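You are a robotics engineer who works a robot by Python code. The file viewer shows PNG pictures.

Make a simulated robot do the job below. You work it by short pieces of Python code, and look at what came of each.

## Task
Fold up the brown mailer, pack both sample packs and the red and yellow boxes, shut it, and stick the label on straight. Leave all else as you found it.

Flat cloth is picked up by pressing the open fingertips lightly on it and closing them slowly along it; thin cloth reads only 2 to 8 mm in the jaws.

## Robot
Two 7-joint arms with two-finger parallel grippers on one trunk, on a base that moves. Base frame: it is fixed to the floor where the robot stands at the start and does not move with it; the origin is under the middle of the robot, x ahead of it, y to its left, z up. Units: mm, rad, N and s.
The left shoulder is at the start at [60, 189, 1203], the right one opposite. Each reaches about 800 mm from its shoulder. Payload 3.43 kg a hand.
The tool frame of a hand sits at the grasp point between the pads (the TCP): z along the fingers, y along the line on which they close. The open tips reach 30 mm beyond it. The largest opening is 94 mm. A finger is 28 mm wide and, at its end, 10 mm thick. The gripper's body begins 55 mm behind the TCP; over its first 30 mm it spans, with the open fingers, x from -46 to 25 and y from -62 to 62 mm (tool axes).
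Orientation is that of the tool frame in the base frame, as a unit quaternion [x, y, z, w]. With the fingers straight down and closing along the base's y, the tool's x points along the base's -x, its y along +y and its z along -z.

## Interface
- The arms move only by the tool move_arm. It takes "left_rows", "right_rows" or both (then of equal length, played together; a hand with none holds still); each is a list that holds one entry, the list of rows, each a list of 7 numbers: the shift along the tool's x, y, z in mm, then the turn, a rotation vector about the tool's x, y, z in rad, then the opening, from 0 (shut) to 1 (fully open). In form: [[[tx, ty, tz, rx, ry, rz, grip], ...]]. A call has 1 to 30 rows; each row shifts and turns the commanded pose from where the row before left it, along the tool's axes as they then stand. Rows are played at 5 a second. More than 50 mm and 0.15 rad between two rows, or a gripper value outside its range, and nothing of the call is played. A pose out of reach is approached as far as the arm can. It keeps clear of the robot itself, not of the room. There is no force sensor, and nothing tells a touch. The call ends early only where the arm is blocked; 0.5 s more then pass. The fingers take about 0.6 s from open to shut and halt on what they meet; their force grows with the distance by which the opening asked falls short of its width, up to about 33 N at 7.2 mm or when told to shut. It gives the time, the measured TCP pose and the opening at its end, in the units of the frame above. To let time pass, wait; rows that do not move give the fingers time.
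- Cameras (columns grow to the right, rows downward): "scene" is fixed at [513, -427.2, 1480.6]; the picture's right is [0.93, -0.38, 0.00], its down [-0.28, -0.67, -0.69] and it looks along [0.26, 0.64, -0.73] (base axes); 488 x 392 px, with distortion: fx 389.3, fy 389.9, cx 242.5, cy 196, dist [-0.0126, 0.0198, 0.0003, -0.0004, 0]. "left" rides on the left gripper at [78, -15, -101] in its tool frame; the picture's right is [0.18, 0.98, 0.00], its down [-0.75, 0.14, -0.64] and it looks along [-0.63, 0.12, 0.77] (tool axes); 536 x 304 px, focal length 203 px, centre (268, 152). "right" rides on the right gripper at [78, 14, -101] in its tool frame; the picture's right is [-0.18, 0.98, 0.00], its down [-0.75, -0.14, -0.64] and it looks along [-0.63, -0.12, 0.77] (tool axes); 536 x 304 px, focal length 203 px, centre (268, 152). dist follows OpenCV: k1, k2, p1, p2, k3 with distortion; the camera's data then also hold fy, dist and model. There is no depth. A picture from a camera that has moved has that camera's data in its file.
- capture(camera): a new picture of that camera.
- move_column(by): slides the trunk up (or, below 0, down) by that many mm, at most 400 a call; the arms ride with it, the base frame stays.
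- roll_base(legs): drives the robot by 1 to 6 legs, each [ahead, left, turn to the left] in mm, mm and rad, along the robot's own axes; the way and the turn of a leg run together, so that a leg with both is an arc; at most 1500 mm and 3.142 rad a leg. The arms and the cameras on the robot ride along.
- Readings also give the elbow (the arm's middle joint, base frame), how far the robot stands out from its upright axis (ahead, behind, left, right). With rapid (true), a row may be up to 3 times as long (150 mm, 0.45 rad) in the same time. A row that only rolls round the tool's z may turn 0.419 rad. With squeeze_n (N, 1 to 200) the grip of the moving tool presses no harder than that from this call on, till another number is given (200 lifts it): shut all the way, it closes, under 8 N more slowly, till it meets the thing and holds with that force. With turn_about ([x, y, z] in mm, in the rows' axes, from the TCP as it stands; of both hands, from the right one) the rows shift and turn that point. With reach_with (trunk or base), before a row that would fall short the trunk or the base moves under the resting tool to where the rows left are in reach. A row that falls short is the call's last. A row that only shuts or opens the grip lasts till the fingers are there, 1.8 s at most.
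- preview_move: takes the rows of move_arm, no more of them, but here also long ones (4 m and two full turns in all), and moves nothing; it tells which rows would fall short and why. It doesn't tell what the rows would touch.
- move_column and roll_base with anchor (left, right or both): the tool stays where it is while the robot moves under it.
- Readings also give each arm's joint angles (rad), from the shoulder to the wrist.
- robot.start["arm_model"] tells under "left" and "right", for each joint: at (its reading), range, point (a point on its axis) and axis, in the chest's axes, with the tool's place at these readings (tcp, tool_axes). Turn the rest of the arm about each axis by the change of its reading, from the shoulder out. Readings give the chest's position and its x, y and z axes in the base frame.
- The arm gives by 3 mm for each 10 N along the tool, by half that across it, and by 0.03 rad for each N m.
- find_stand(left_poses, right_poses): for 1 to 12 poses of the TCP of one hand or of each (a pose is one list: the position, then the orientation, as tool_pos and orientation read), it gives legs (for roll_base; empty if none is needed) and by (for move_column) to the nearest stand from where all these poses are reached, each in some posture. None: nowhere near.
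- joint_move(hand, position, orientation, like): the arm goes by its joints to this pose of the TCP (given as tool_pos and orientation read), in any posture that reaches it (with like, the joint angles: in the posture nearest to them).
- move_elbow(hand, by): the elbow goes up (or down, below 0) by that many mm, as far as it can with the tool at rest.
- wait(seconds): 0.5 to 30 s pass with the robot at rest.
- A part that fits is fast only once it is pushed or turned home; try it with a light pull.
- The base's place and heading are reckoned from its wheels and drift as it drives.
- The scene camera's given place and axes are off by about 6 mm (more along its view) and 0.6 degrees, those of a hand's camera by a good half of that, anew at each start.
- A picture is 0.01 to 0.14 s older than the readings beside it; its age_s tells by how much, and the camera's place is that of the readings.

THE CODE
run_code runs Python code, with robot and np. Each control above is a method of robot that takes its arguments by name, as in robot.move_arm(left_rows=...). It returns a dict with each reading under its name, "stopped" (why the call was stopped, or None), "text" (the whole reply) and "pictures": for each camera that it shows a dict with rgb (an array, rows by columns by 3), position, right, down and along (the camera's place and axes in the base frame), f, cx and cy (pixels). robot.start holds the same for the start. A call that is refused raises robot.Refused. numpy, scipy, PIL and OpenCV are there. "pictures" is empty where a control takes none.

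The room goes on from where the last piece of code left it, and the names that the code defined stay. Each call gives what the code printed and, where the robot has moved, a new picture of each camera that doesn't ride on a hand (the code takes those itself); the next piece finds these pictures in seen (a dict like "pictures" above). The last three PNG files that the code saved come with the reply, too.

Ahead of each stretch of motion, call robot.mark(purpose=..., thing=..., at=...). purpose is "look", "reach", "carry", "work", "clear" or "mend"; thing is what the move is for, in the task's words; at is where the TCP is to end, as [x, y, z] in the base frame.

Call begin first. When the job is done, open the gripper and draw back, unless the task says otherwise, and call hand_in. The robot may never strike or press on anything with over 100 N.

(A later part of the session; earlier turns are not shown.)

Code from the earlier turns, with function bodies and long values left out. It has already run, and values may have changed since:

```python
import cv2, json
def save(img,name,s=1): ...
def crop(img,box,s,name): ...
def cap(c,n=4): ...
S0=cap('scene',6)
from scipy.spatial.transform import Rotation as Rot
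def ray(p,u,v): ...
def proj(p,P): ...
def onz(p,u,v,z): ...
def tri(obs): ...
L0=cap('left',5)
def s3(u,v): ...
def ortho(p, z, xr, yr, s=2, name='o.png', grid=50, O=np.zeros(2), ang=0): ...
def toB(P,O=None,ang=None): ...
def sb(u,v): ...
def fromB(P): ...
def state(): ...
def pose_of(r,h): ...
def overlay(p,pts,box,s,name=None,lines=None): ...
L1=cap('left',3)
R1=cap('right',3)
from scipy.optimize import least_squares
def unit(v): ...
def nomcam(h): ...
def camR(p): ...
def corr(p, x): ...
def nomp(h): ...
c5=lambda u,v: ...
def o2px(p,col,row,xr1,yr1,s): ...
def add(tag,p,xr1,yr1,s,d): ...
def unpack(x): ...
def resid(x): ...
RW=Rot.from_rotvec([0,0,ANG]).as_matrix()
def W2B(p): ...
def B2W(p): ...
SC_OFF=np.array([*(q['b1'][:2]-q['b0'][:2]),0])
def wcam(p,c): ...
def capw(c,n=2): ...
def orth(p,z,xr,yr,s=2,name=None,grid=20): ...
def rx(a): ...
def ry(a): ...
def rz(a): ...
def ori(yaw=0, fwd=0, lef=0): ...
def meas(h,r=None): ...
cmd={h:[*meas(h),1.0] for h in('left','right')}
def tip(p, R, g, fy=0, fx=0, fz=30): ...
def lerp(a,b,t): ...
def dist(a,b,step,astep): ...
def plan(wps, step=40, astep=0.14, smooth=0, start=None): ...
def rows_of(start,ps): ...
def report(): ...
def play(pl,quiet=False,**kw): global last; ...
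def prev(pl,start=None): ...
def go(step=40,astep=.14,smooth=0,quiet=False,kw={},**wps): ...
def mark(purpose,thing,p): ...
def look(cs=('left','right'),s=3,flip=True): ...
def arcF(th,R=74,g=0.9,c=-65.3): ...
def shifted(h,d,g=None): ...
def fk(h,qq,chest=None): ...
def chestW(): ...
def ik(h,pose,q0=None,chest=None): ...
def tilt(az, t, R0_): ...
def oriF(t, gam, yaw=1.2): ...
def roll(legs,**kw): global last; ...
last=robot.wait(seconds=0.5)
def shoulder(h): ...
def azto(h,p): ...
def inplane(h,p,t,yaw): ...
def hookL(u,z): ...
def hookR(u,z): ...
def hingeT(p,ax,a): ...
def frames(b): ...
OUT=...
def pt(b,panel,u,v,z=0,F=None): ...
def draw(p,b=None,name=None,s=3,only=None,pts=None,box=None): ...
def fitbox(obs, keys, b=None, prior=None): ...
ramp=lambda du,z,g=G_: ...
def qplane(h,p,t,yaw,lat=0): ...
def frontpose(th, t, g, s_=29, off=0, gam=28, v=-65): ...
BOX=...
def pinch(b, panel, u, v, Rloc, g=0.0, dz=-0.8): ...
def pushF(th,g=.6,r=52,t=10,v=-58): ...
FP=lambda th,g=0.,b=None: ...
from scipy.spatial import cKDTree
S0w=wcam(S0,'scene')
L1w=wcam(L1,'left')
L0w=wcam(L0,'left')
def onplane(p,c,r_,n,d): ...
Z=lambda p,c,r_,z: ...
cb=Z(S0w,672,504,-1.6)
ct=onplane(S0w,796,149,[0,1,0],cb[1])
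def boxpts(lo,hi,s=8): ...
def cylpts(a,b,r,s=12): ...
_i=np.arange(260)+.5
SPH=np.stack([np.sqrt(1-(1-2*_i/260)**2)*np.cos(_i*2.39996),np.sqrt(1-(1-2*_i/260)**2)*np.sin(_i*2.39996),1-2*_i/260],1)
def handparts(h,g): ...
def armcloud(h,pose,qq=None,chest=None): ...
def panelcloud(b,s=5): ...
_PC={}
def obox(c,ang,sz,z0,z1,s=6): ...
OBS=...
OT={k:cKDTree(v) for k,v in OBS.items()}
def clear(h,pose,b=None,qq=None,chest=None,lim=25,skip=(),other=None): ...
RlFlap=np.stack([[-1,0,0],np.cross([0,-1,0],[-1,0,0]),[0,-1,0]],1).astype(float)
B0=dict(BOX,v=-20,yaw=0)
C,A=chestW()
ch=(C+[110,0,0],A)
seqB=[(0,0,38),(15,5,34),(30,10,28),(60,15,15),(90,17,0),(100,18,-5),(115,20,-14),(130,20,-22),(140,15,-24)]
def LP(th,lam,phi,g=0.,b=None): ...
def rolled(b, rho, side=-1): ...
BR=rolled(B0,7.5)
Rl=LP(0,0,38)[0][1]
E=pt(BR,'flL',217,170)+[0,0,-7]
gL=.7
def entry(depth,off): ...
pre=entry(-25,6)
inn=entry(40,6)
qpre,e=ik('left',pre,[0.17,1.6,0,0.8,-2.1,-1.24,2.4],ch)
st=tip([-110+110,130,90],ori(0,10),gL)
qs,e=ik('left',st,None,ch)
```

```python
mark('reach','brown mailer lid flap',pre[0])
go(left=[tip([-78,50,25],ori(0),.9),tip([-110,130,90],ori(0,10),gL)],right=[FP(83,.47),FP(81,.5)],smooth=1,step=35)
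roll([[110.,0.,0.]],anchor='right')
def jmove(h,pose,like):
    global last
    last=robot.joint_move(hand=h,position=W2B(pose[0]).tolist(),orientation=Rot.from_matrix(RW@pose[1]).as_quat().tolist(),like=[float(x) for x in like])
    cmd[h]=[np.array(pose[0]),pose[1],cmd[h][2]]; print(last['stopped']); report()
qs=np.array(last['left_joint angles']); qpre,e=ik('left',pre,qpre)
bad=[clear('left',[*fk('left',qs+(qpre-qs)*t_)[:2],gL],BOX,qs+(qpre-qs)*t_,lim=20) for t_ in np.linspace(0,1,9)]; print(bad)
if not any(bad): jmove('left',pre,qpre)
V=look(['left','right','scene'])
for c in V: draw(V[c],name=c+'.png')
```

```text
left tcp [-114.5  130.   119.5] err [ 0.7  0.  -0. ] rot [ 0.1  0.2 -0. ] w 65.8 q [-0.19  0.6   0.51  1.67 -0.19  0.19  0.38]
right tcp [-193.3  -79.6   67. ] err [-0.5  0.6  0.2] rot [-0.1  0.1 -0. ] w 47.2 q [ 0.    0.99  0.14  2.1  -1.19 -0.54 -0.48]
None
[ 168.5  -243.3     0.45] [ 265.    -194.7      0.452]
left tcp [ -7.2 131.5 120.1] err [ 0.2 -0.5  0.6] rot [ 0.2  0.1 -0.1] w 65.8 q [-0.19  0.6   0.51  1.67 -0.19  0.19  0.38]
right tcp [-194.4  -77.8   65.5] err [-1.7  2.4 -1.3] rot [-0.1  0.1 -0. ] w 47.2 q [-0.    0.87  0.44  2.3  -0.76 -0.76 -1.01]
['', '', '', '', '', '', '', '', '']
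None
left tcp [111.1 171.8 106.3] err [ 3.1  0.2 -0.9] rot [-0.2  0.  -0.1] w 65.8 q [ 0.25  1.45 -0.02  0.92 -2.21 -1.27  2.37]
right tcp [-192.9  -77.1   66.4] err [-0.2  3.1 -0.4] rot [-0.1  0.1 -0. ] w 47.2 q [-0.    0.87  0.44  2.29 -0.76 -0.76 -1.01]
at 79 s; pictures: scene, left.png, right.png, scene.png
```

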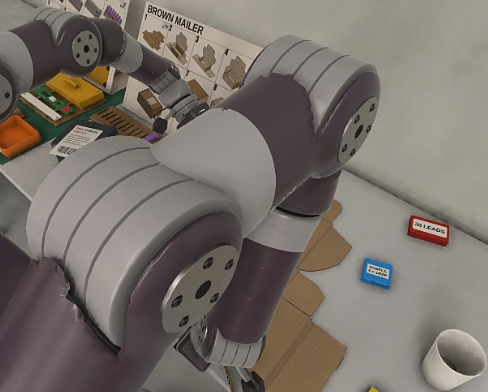

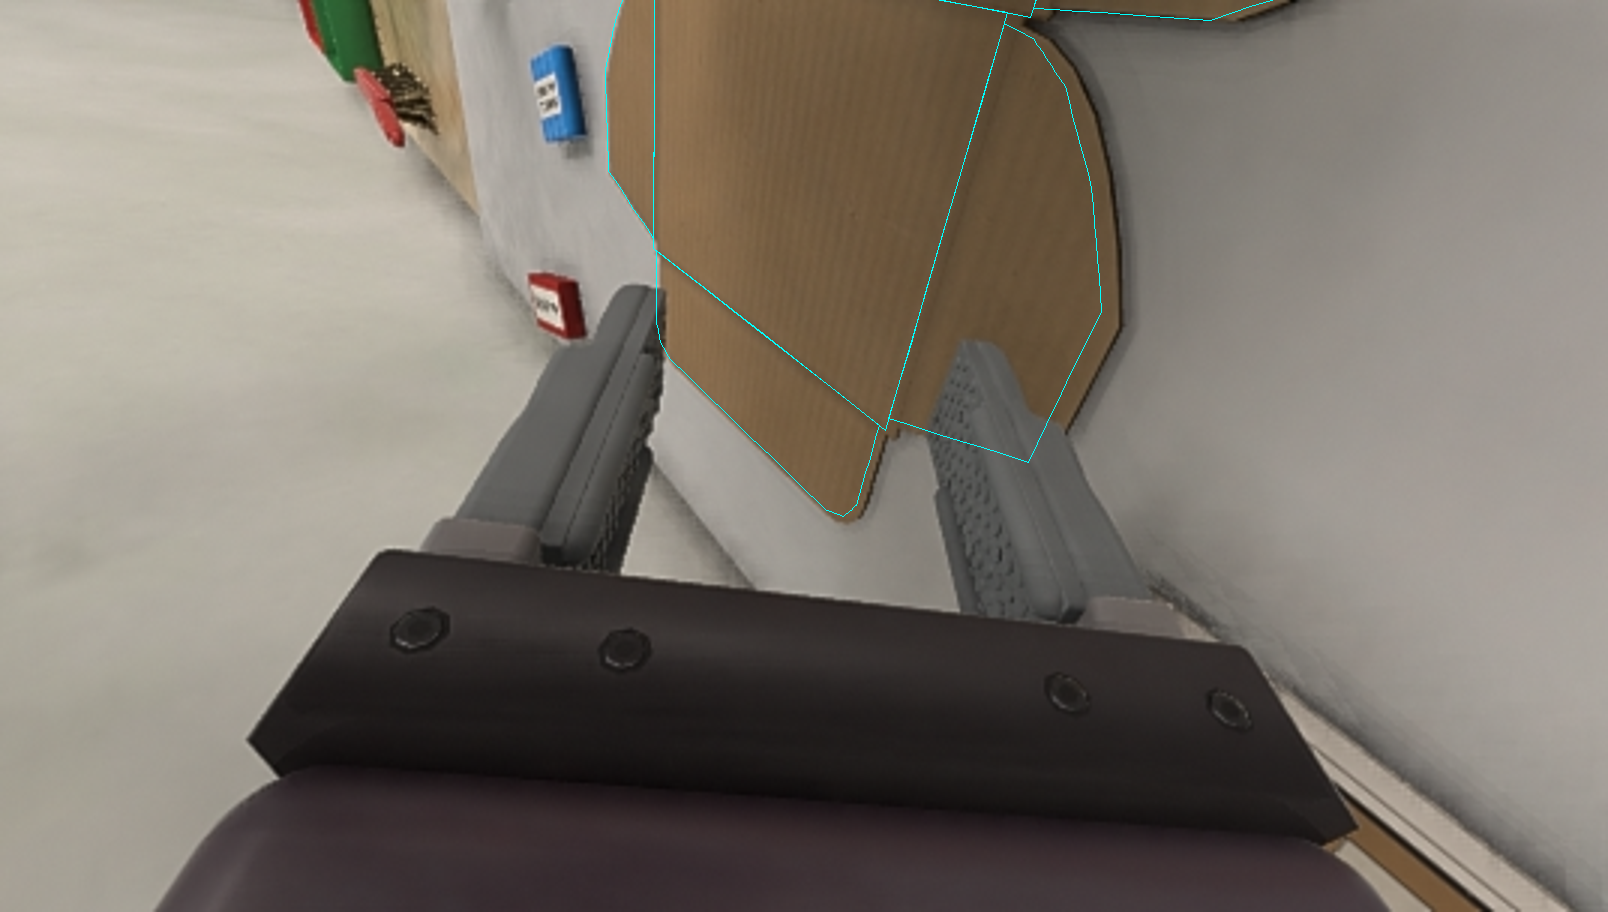

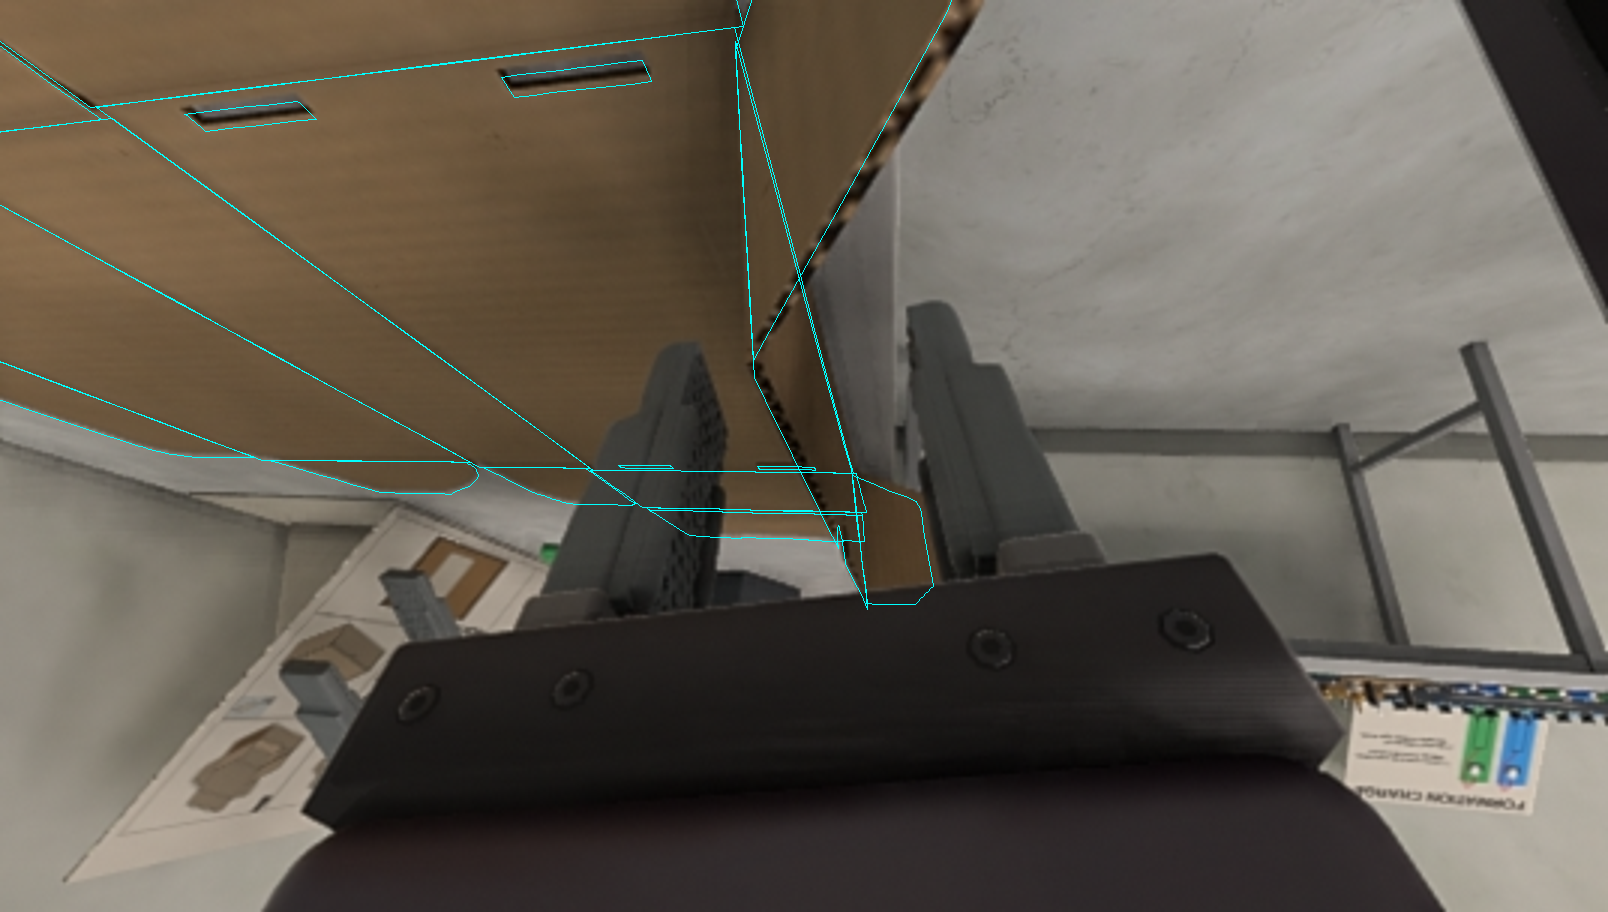

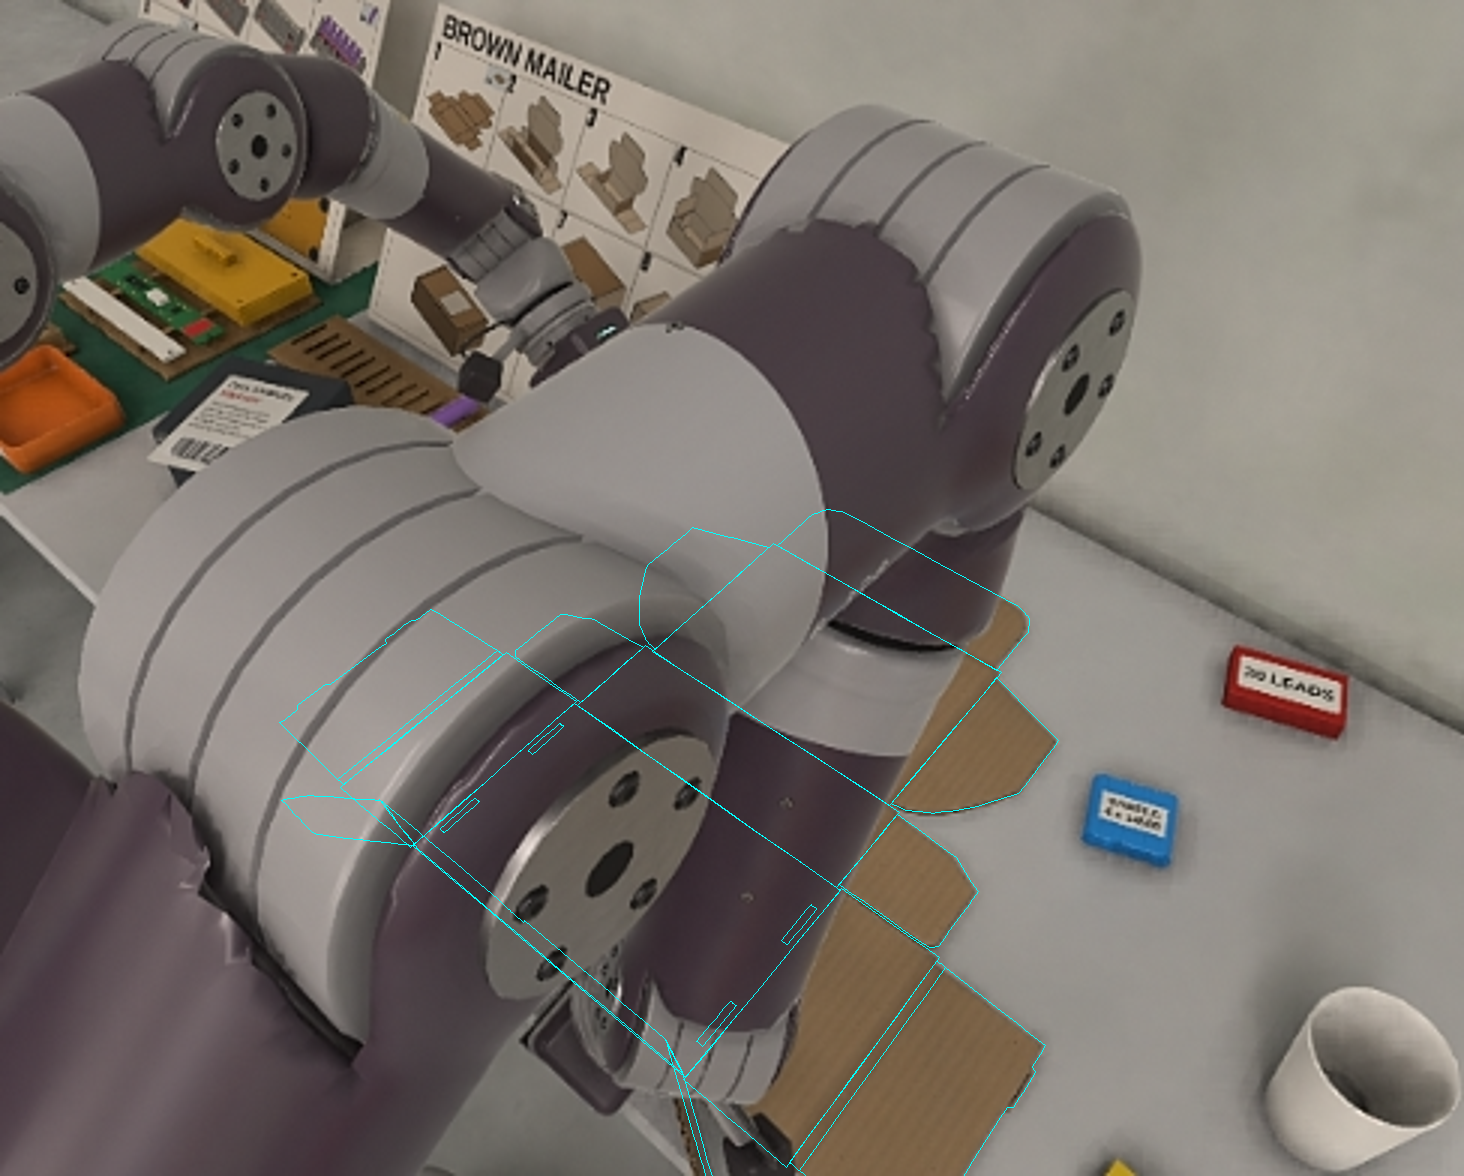

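```python
cmd['right'][0]=cmd['right'][0]+[-.5,2.6,-.4]; cmd['left'][0]=cmd['left'][0]+[2.5,0,-.5]
mark('work','tip the brown mailer to reach under the lid',FP(81,0,BR)[0])
go(right=[FP(81,0.)],quiet=True); go(right=[FP(81,0.)])
go(right=[FP(81,0,rolled(BOX,1.5)),FP(81,0,BR)],step=8)
V=look(['left','right'])
for c in V: draw(V[c],BR,name=c+'.png')
```

```text
left tcp [110.5 171.6 106. ] err [-0.   0.1 -0.7] rot [-0.2  0.1 -0.3] w 65.8 q [ 0.25  1.45 -0.02  0.92 -2.21 -1.27  2.37]
right tcp [-192.1  -79.6   68.1] err [0.7 0.6 1.3] rot [-0.1  0.2 -0. ] w 6.9 q [ 0.02  0.87  0.44  2.29 -0.78 -0.75 -1.01]
left tcp [110.4 171.5 105.9] err [-0.1 -0.  -0.8] rot [-0.2  0.1 -0.3] w 65.8 q [ 0.25  1.45 -0.02  0.92 -2.21 -1.27  2.37]
right tcp [-195.5 -104.9   92.8] err [-0.  -0.2  0.8] rot [-0.5 -0.1 -0.2] w 6.9 q [ 0.25  0.85  0.4   2.35 -1.04 -0.75 -0.96]
at 82 s; pictures: scene, left.png, right.png
```

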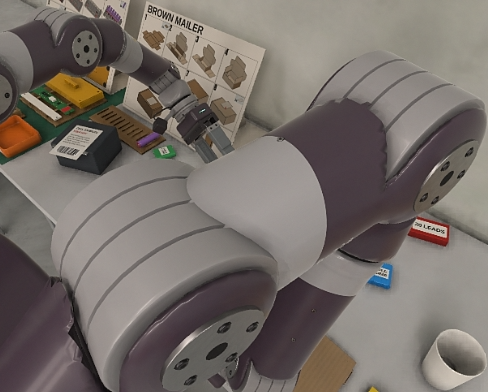

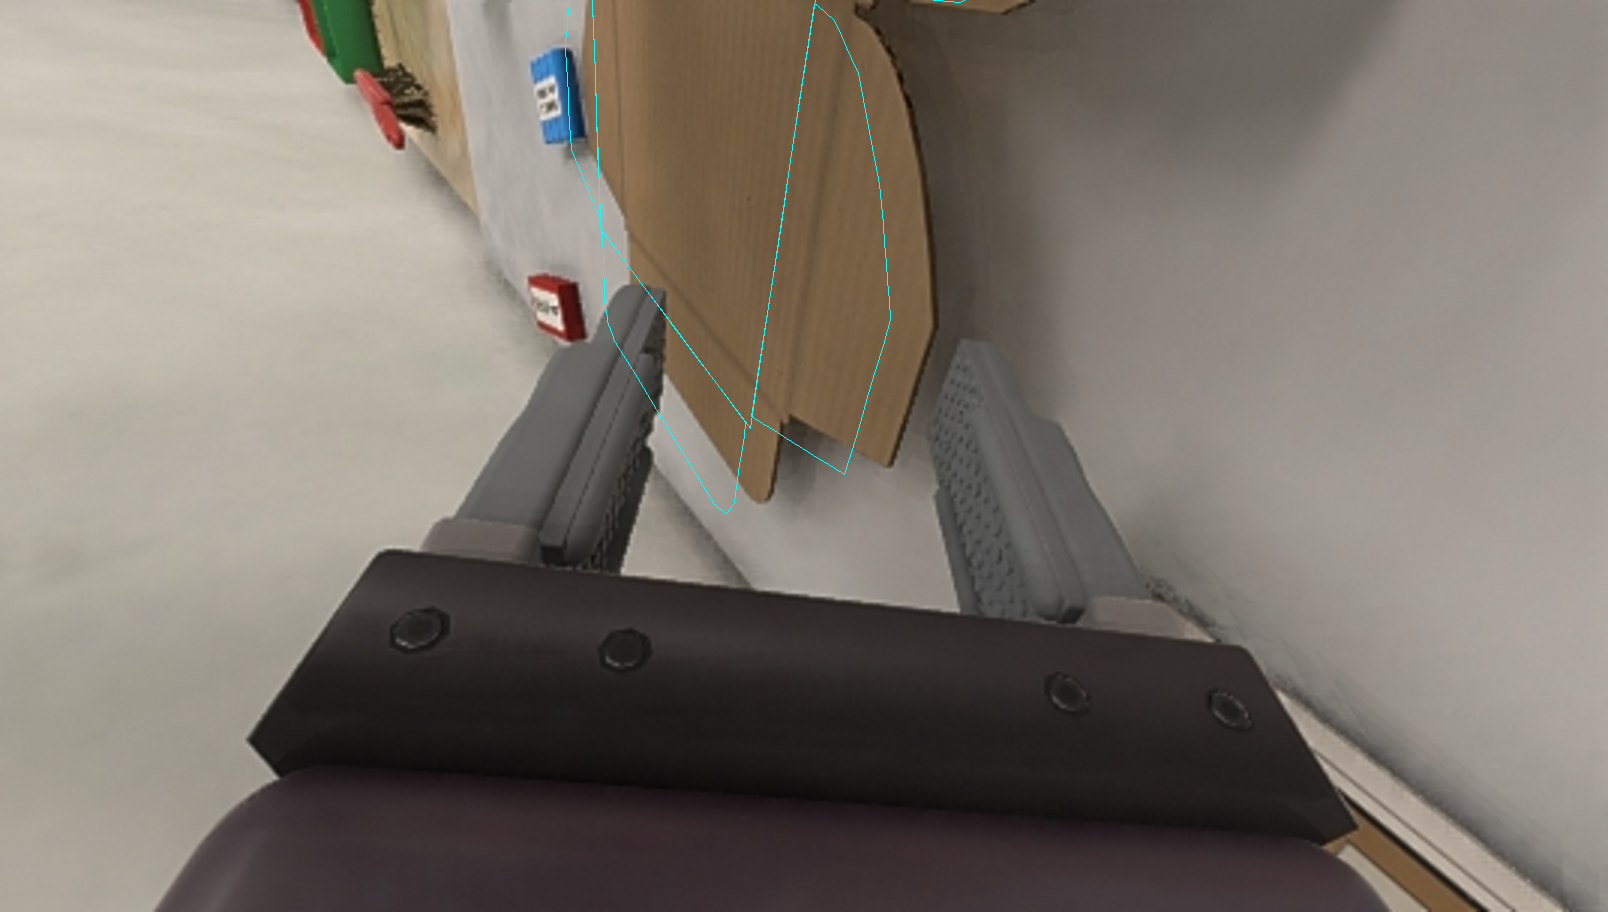

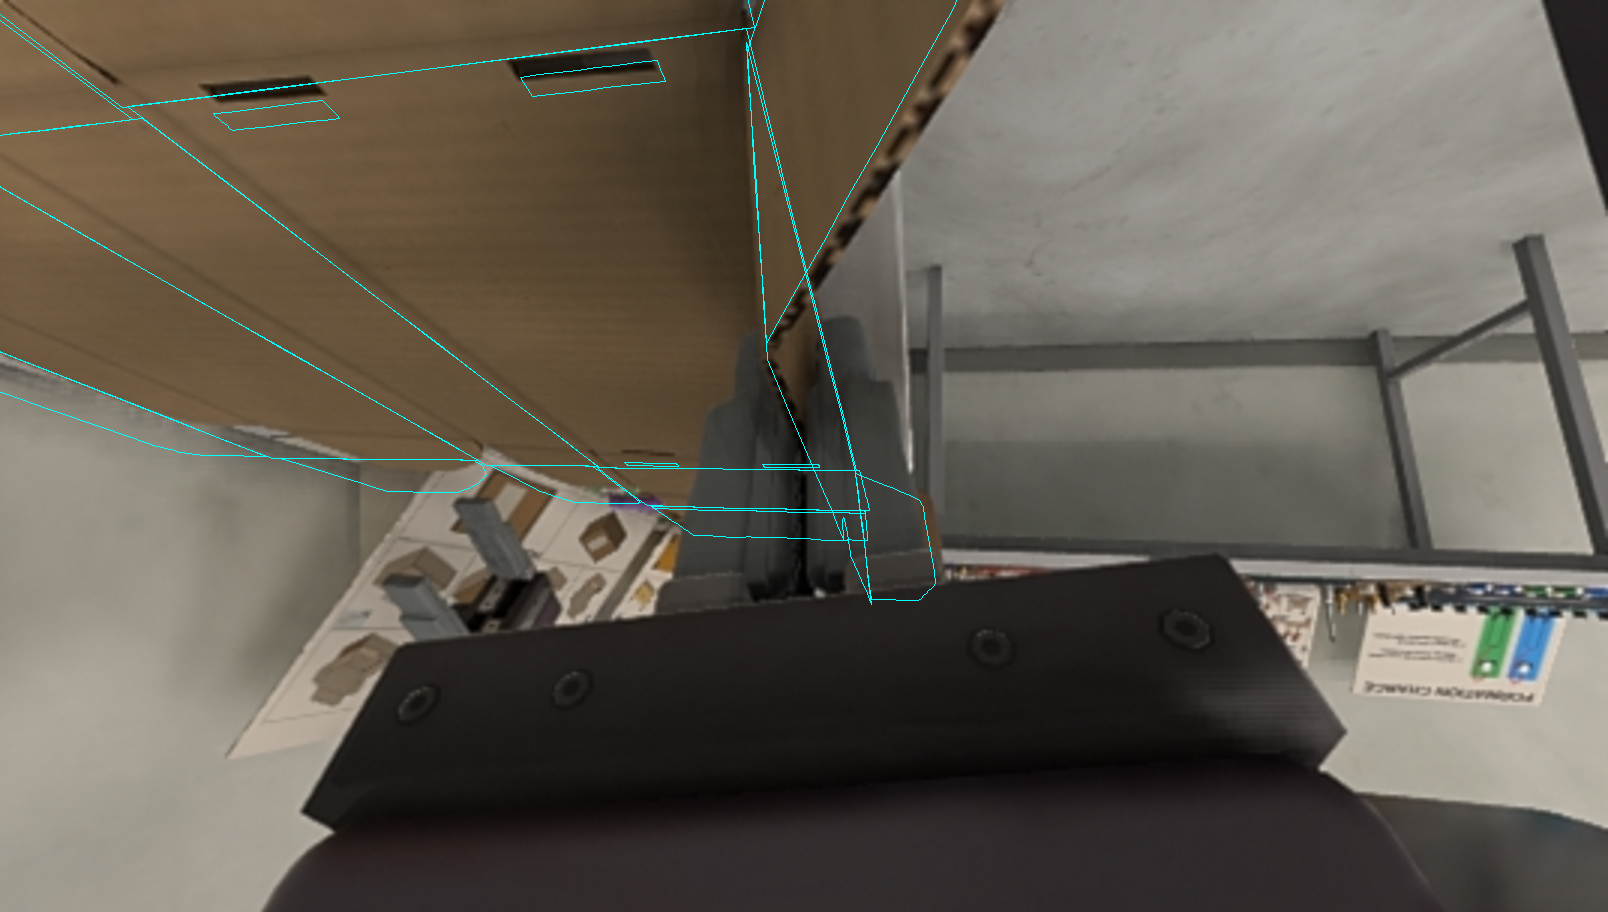

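```python
Lp,Rp=V['left'],V['right']
ob=[(Lp,'flL',269,170,889,466),(Lp,'flL',212,170,937,325),(Lp,'flL',151,107,855,10),(Lp,'lid',297,107,785,421),(Lp,'lid',297,-107,628,230),(Lp,'tuck',358,97,768,500),
 (Rp,'bot',56,-114,201,86),(Rp,'bot',56,-109.5,220,103),(Rp,'bot',25,-109.5,327,94),(Rp,'bot',-25,-114,505,60),(Rp,'bot',25,111.75,674,455),(Rp,'bot',56,111.75,622,452),(Rp,'flL',151,107,485,447)]
BR2=fitbox(ob,['u','v','z','yaw','roll','pitch','back'],BR,prior=np.array([20,20,20,5,5,5,1.5]))
draw(Lp,BR2,name='left.png')
E=pt(BR2,'flL',217,170); print(E)
for d in(-25,0,20,40): p=entry(d,0); print(d,p[0]+p[1]@[0,35,30])
```

```text
Traceback (most recent call last):
  File "code55", line 5, in <module>
    BR2=fitbox(ob,['u','v','z','yaw','roll','pitch','back'],BR,prior=np.array([20,20,20,5,5,5,1.5]))
  File "code33", line 42, in fitbox
    s_=least_squares(f,x0); b.update(zip(keys,map(float,s_.x))); print({k:round(b[k],1) for k in keys},'res px',s_.fun[:-len(keys)].round(1)); return b
  File "code33", line 41, in f
    return np.concatenate([proj(p,pt(b,pn,u,v,0,F))[0]-s3(c,r_) for p,pn,u,v,c,r_ in obs]+[(x-x0)/(prior or 100)])
                                                                                                   ^^^^^^^^^^^^
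ValueError: The truth value of an array with more than one element is ambiguous. Use a.any() or a.all()
at 82 s; pictures: none, as the robot has not moved
```

```python
def fitbox(obs,keys,b=None,prior=100):
    b=dict(b or BOX); x0=np.array([b[k] for k in keys],float)
    def f(x):
        b.update(zip(keys,x)); F=frames(b)
        return np.concatenate([proj(p,pt(b,pn,u,v,0,F))[0]-s3(c,r_) for p,pn,u,v,c,r_ in obs]+[(x-x0)/np.array(prior,float)])
    s_=least_squares(f,x0); b.update(zip(keys,map(float,s_.x))); print({k:round(b[k],1) for k in keys},'res px',s_.fun[:-len(keys)].round(1)); return b
BR2=fitbox(ob,['u','v','z','yaw','roll','pitch','back'],BR,prior=np.array([20,20,20,5,5,5,1.5]))
draw(Lp,BR2,name='left.png')
print(pt(BR2,'flL',217,170),E)
for d in(-25,0,20,40): p=entry(d,6); print(d,p[0]+p[1]@[0,35,30])
```

```text
{'u': -106.6, 'v': -24.4, 'z': 30.6, 'yaw': 0.5, 'roll': 7.1, 'pitch': 2.8, 'back': 0.1} res px [-0.  -0.8 -1.4 -3.5 -1.9  1.7  1.7  0.4  0.4  0.9 -0.4  1.6  1.3  0.7  1.5  0.7  0.   0.5 -1.5 -0.6  0.5 -0.8  1.1 -0.6 -2.6 -2.3]
[108.537 147.576  41.499] [108.    146.014  50.614]
-25 [108.    169.47   61.198]
0 [108.    149.77   45.807]
20 [108.    134.009  33.494]
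40 [108.    118.249  21.18 ]
at 82 s; pictures: left.png
```

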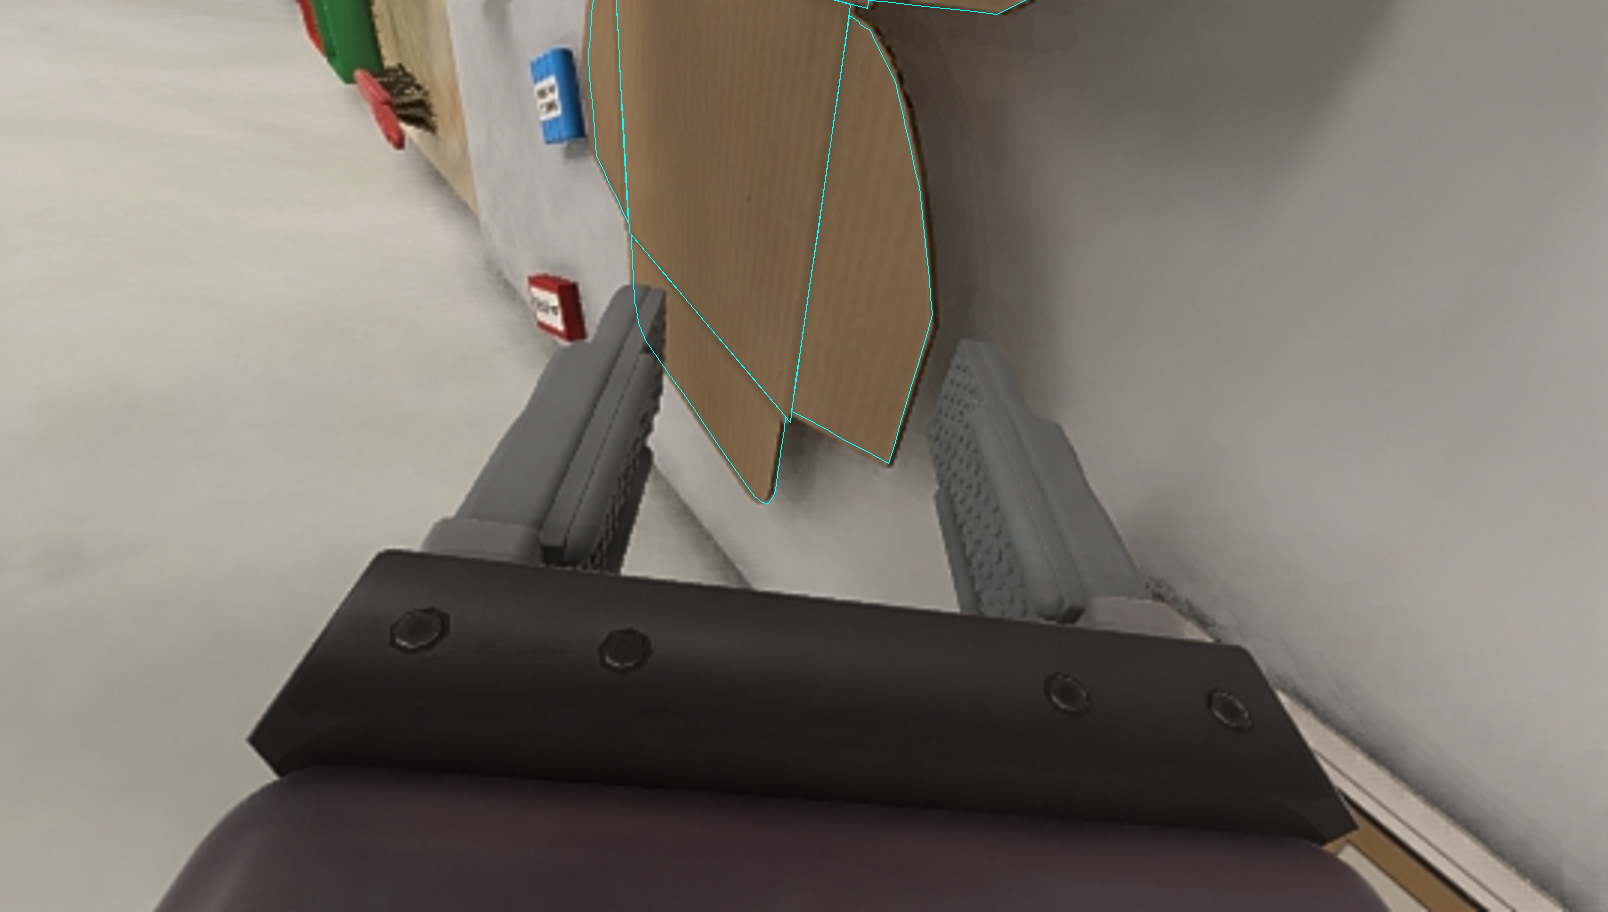

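```python
lt=lambda v,z,g=gL: tip([108.5,v,z],Rl,g,fy=g*47+2)
mark('reach','brown mailer lid flap',lt(116,13)[0])
go(left=[lt(164,36),lt(142,23),lt(116,13)],smooth=1,step=16)
V=look(['left'])
draw(V['left'],BR2,name='left.png')
```

```text
left tcp [107.8 117.8  59.1] err [-0.7 -0.3  0.1] rot [-0.2  0.2 -0.2] w 65.8 q [ 0.15  1.56  0.    0.85 -2.14 -1.18  2.37]
right tcp [-195.8 -104.8   92.8] err [-0.3 -0.1  0.8] rot [ 0.1 -0.  -0.2] w 6.9 q [ 0.26  0.85  0.4   2.35 -1.05 -0.76 -0.96]
at 83 s; pictures: scene, left.png
```

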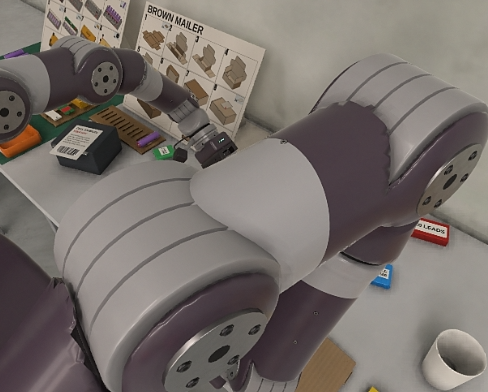

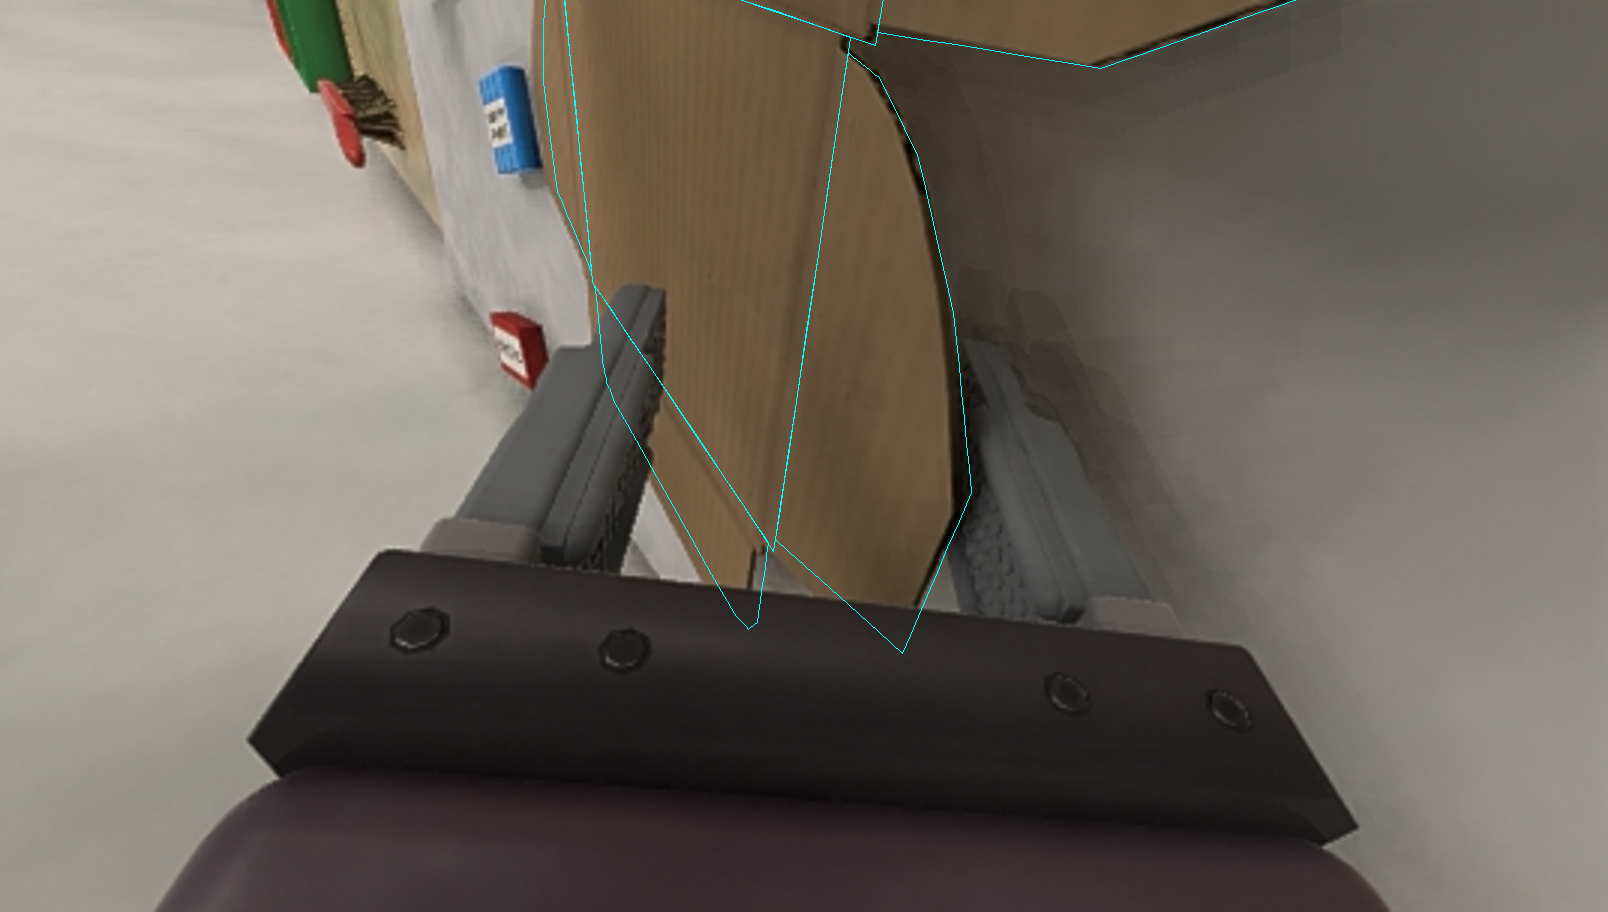

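```python
B0=dict(BOX,u=-108.5,v=-20,yaw=0); B0L=dict(B0,v=-19)
p1,bb=LP(6,0,36,0.,B0L)
mark('work','grip the lid flap of the brown mailer',p1[0])
pl=plan({'left':[lerp(cmd['left'],p1,.5),p1,p1],'right':[FP(81,0,rolled(B0,3.5)),FP(81,0,B0),FP(81,0,B0)]},7)
play(pl)
go(left=[p1],quiet=True); report()
V=look(['left','right'])
for c in V: draw(V[c],bb,name=c+'.png')
```

```text
left tcp [103.3 127.3  42.5] err [-1.3 -1.1 -0.7] rot [-0.4  0.2 -0.1] w 6.8 q [ 0.18  1.56  0.05  0.88 -2.05 -1.15  2.17]
right tcp [-194.3  -94.2   69.1] err [ 0.7 -0.2  2.3] rot [0.  0.  0.2] w 6.9 q [ 0.08  0.86  0.46  2.29 -0.79 -0.75 -1.04]
left tcp [103.4 127.4  42.5] err [-1.3 -1.  -0.7] rot [-0.4  0.4 -0. ] w 6.8 q [ 0.18  1.56  0.05  0.88 -2.05 -1.15  2.17]
right tcp [-194.3  -94.2   69.1] err [ 0.7 -0.2  2.3] rot [ 0.1 -0.1  0.2] w 6.9 q [ 0.09  0.86  0.46  2.29 -0.79 -0.75 -1.04]
at 85 s; pictures: scene, left.png, right.png
```

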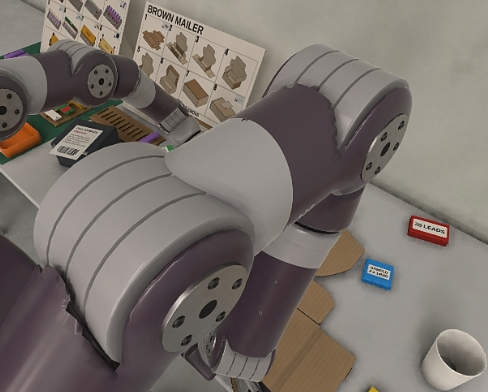

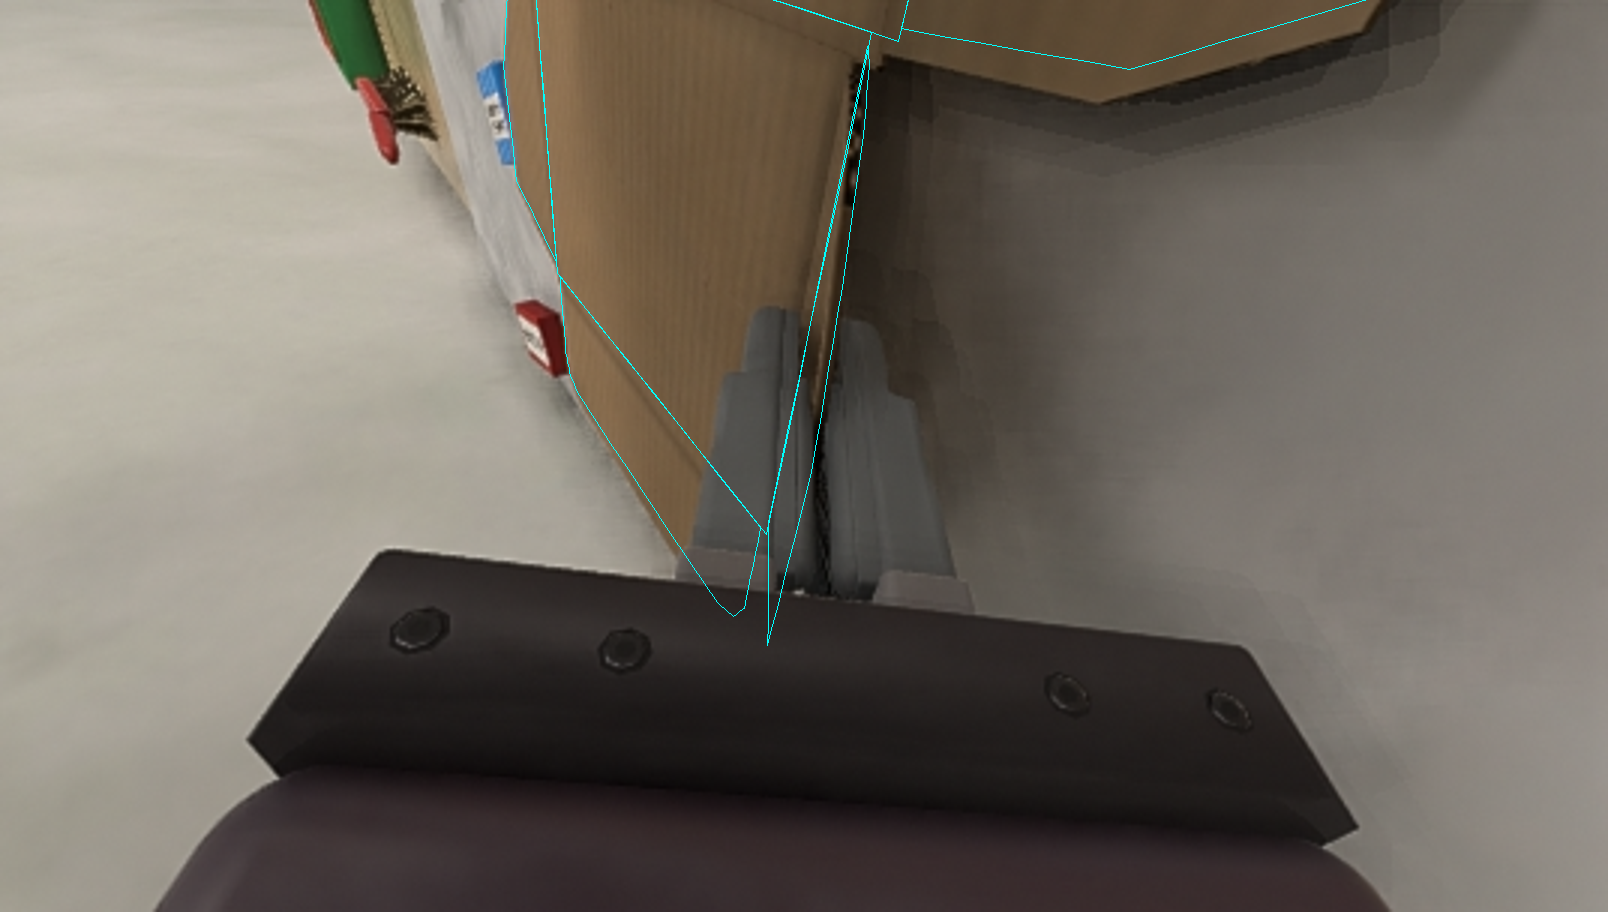

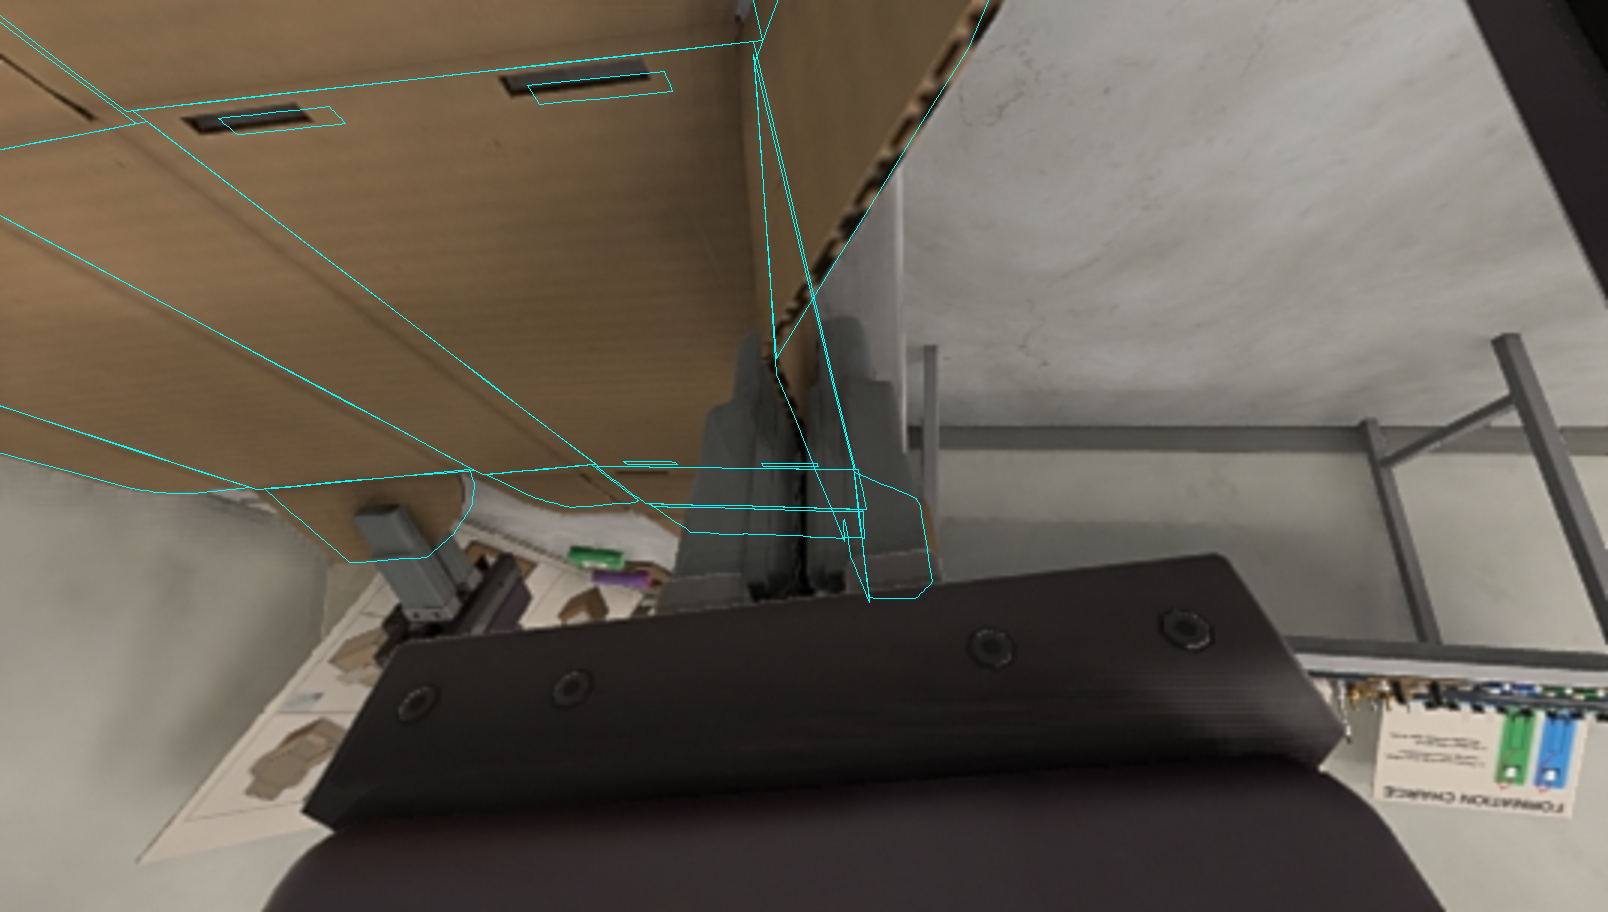

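```python
B0.update(u=-104)
HRp=lambda z,u=-128: tip([u,-8,z],ori(0,18),.9,fx=14)
p=FP(81,.45,B0); up=[p[0]+[-9,0,58],oriF(12,24,0),.5]
wr=[p,up,[np.array([-165,-45,128.]),rx(10)@ori(35,17),.8],HRp(70,-140),HRp(8)]
pl=plan({'right':wr},30,.15,smooth=1)
# keep the first rows for the fingers to open
pl['right']=[p]+pl['right']
r=prev(pl); qq=None
for x in pl['right'][1::2]+[HRp(0)]:
    qq,e=ik('right',x,qq); print(x[0].round(),qq.round(2),clear('right',x,bb|{'u':-104},qq,lim=12,skip=['bot']))
for s_ in [(90,15,0),(100,15,-5),(105,18,-8)]:
    pL,b_=LP(*s_,0,B0); print(s_,clear('right',HRp(0),b_,qq,lim=30,skip=['bot'],other=armcloud('left',pL)))
```

```text
16 rows: every row is in reach
[-192.  -94.   67.] [ 0.07  0.86  0.45  2.28 -0.79 -0.74 -1.02] 
[-195.  -90.  115.] [-0.01  0.67  0.43  2.45 -0.64 -0.74 -0.98] 
[-187.  -76.  126.] [-0.18  0.62  0.41  2.5  -0.43 -0.76 -0.7 ] 
[-177.  -62.  127.] [-0.33  0.61  0.37  2.49 -0.24 -0.71 -0.41] 
[-166.  -47.  125.] [-0.46  0.62  0.33  2.44 -0.05 -0.62 -0.14] 
[-153.  -30.  118.] [-0.57  0.66  0.29  2.37  0.16 -0.51  0.05] 
[-137.  -12.   96.] [-0.65  0.77  0.24  2.25  0.44 -0.42  0.15] 
[-124.   -8.   41.] [-0.64  0.95  0.26  2.08  0.43 -0.45  0.22] 
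[-124.   -8.   33.] [-0.64  0.98  0.27  2.06  0.42 -0.46  0.23] finger-table 2
(90, 15, 0) finger-table 2, body-front 27
(100, 15, -5) finger-table 2, body-front 27, wrist-lid 30, wrist-tuck 13, fore-tuck 2
(105, 18, -8) finger-table 2, body-front 27, body-lid 10, wrist-lid 3, wrist-tuck 1, fore-lid 30, fore-tuck 3
at 85 s; pictures: scene
```

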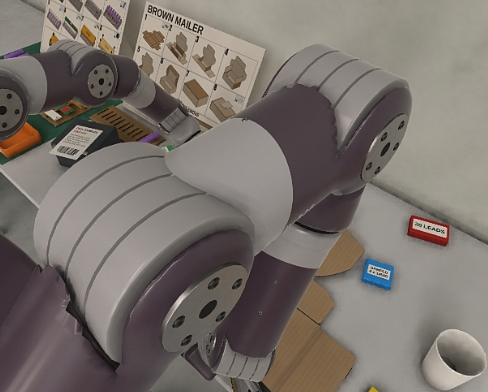

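```python
mark('work','hold the brown mailer down',HRp(0)[0])
play(pl,quiet=True)
go(right=[HRp(-8)],step=7)
V=look(['left','right'])
bb=dict(B0,back=6,flL=36,v=-19)
for c in V: draw(V[c],bb,name=c+'.png')
```

```text
left tcp [102.2 128.8  42.5] err [-2.5  0.4 -0.7] rot [-0.1 -0.4  0.1] w 6.7 q [ 0.18  1.54  0.05  0.9  -2.05 -1.14  2.16]
right tcp [-123.9   -8.5   32.9] err [ 0.1 -0.5  8. ] rot [ 0.1 -0.2 -0.2] w 84.2 q [-0.64  0.92  0.35  2.03  0.44 -0.46  0.22]
at 90 s; pictures: scene, left.png, right.png
```

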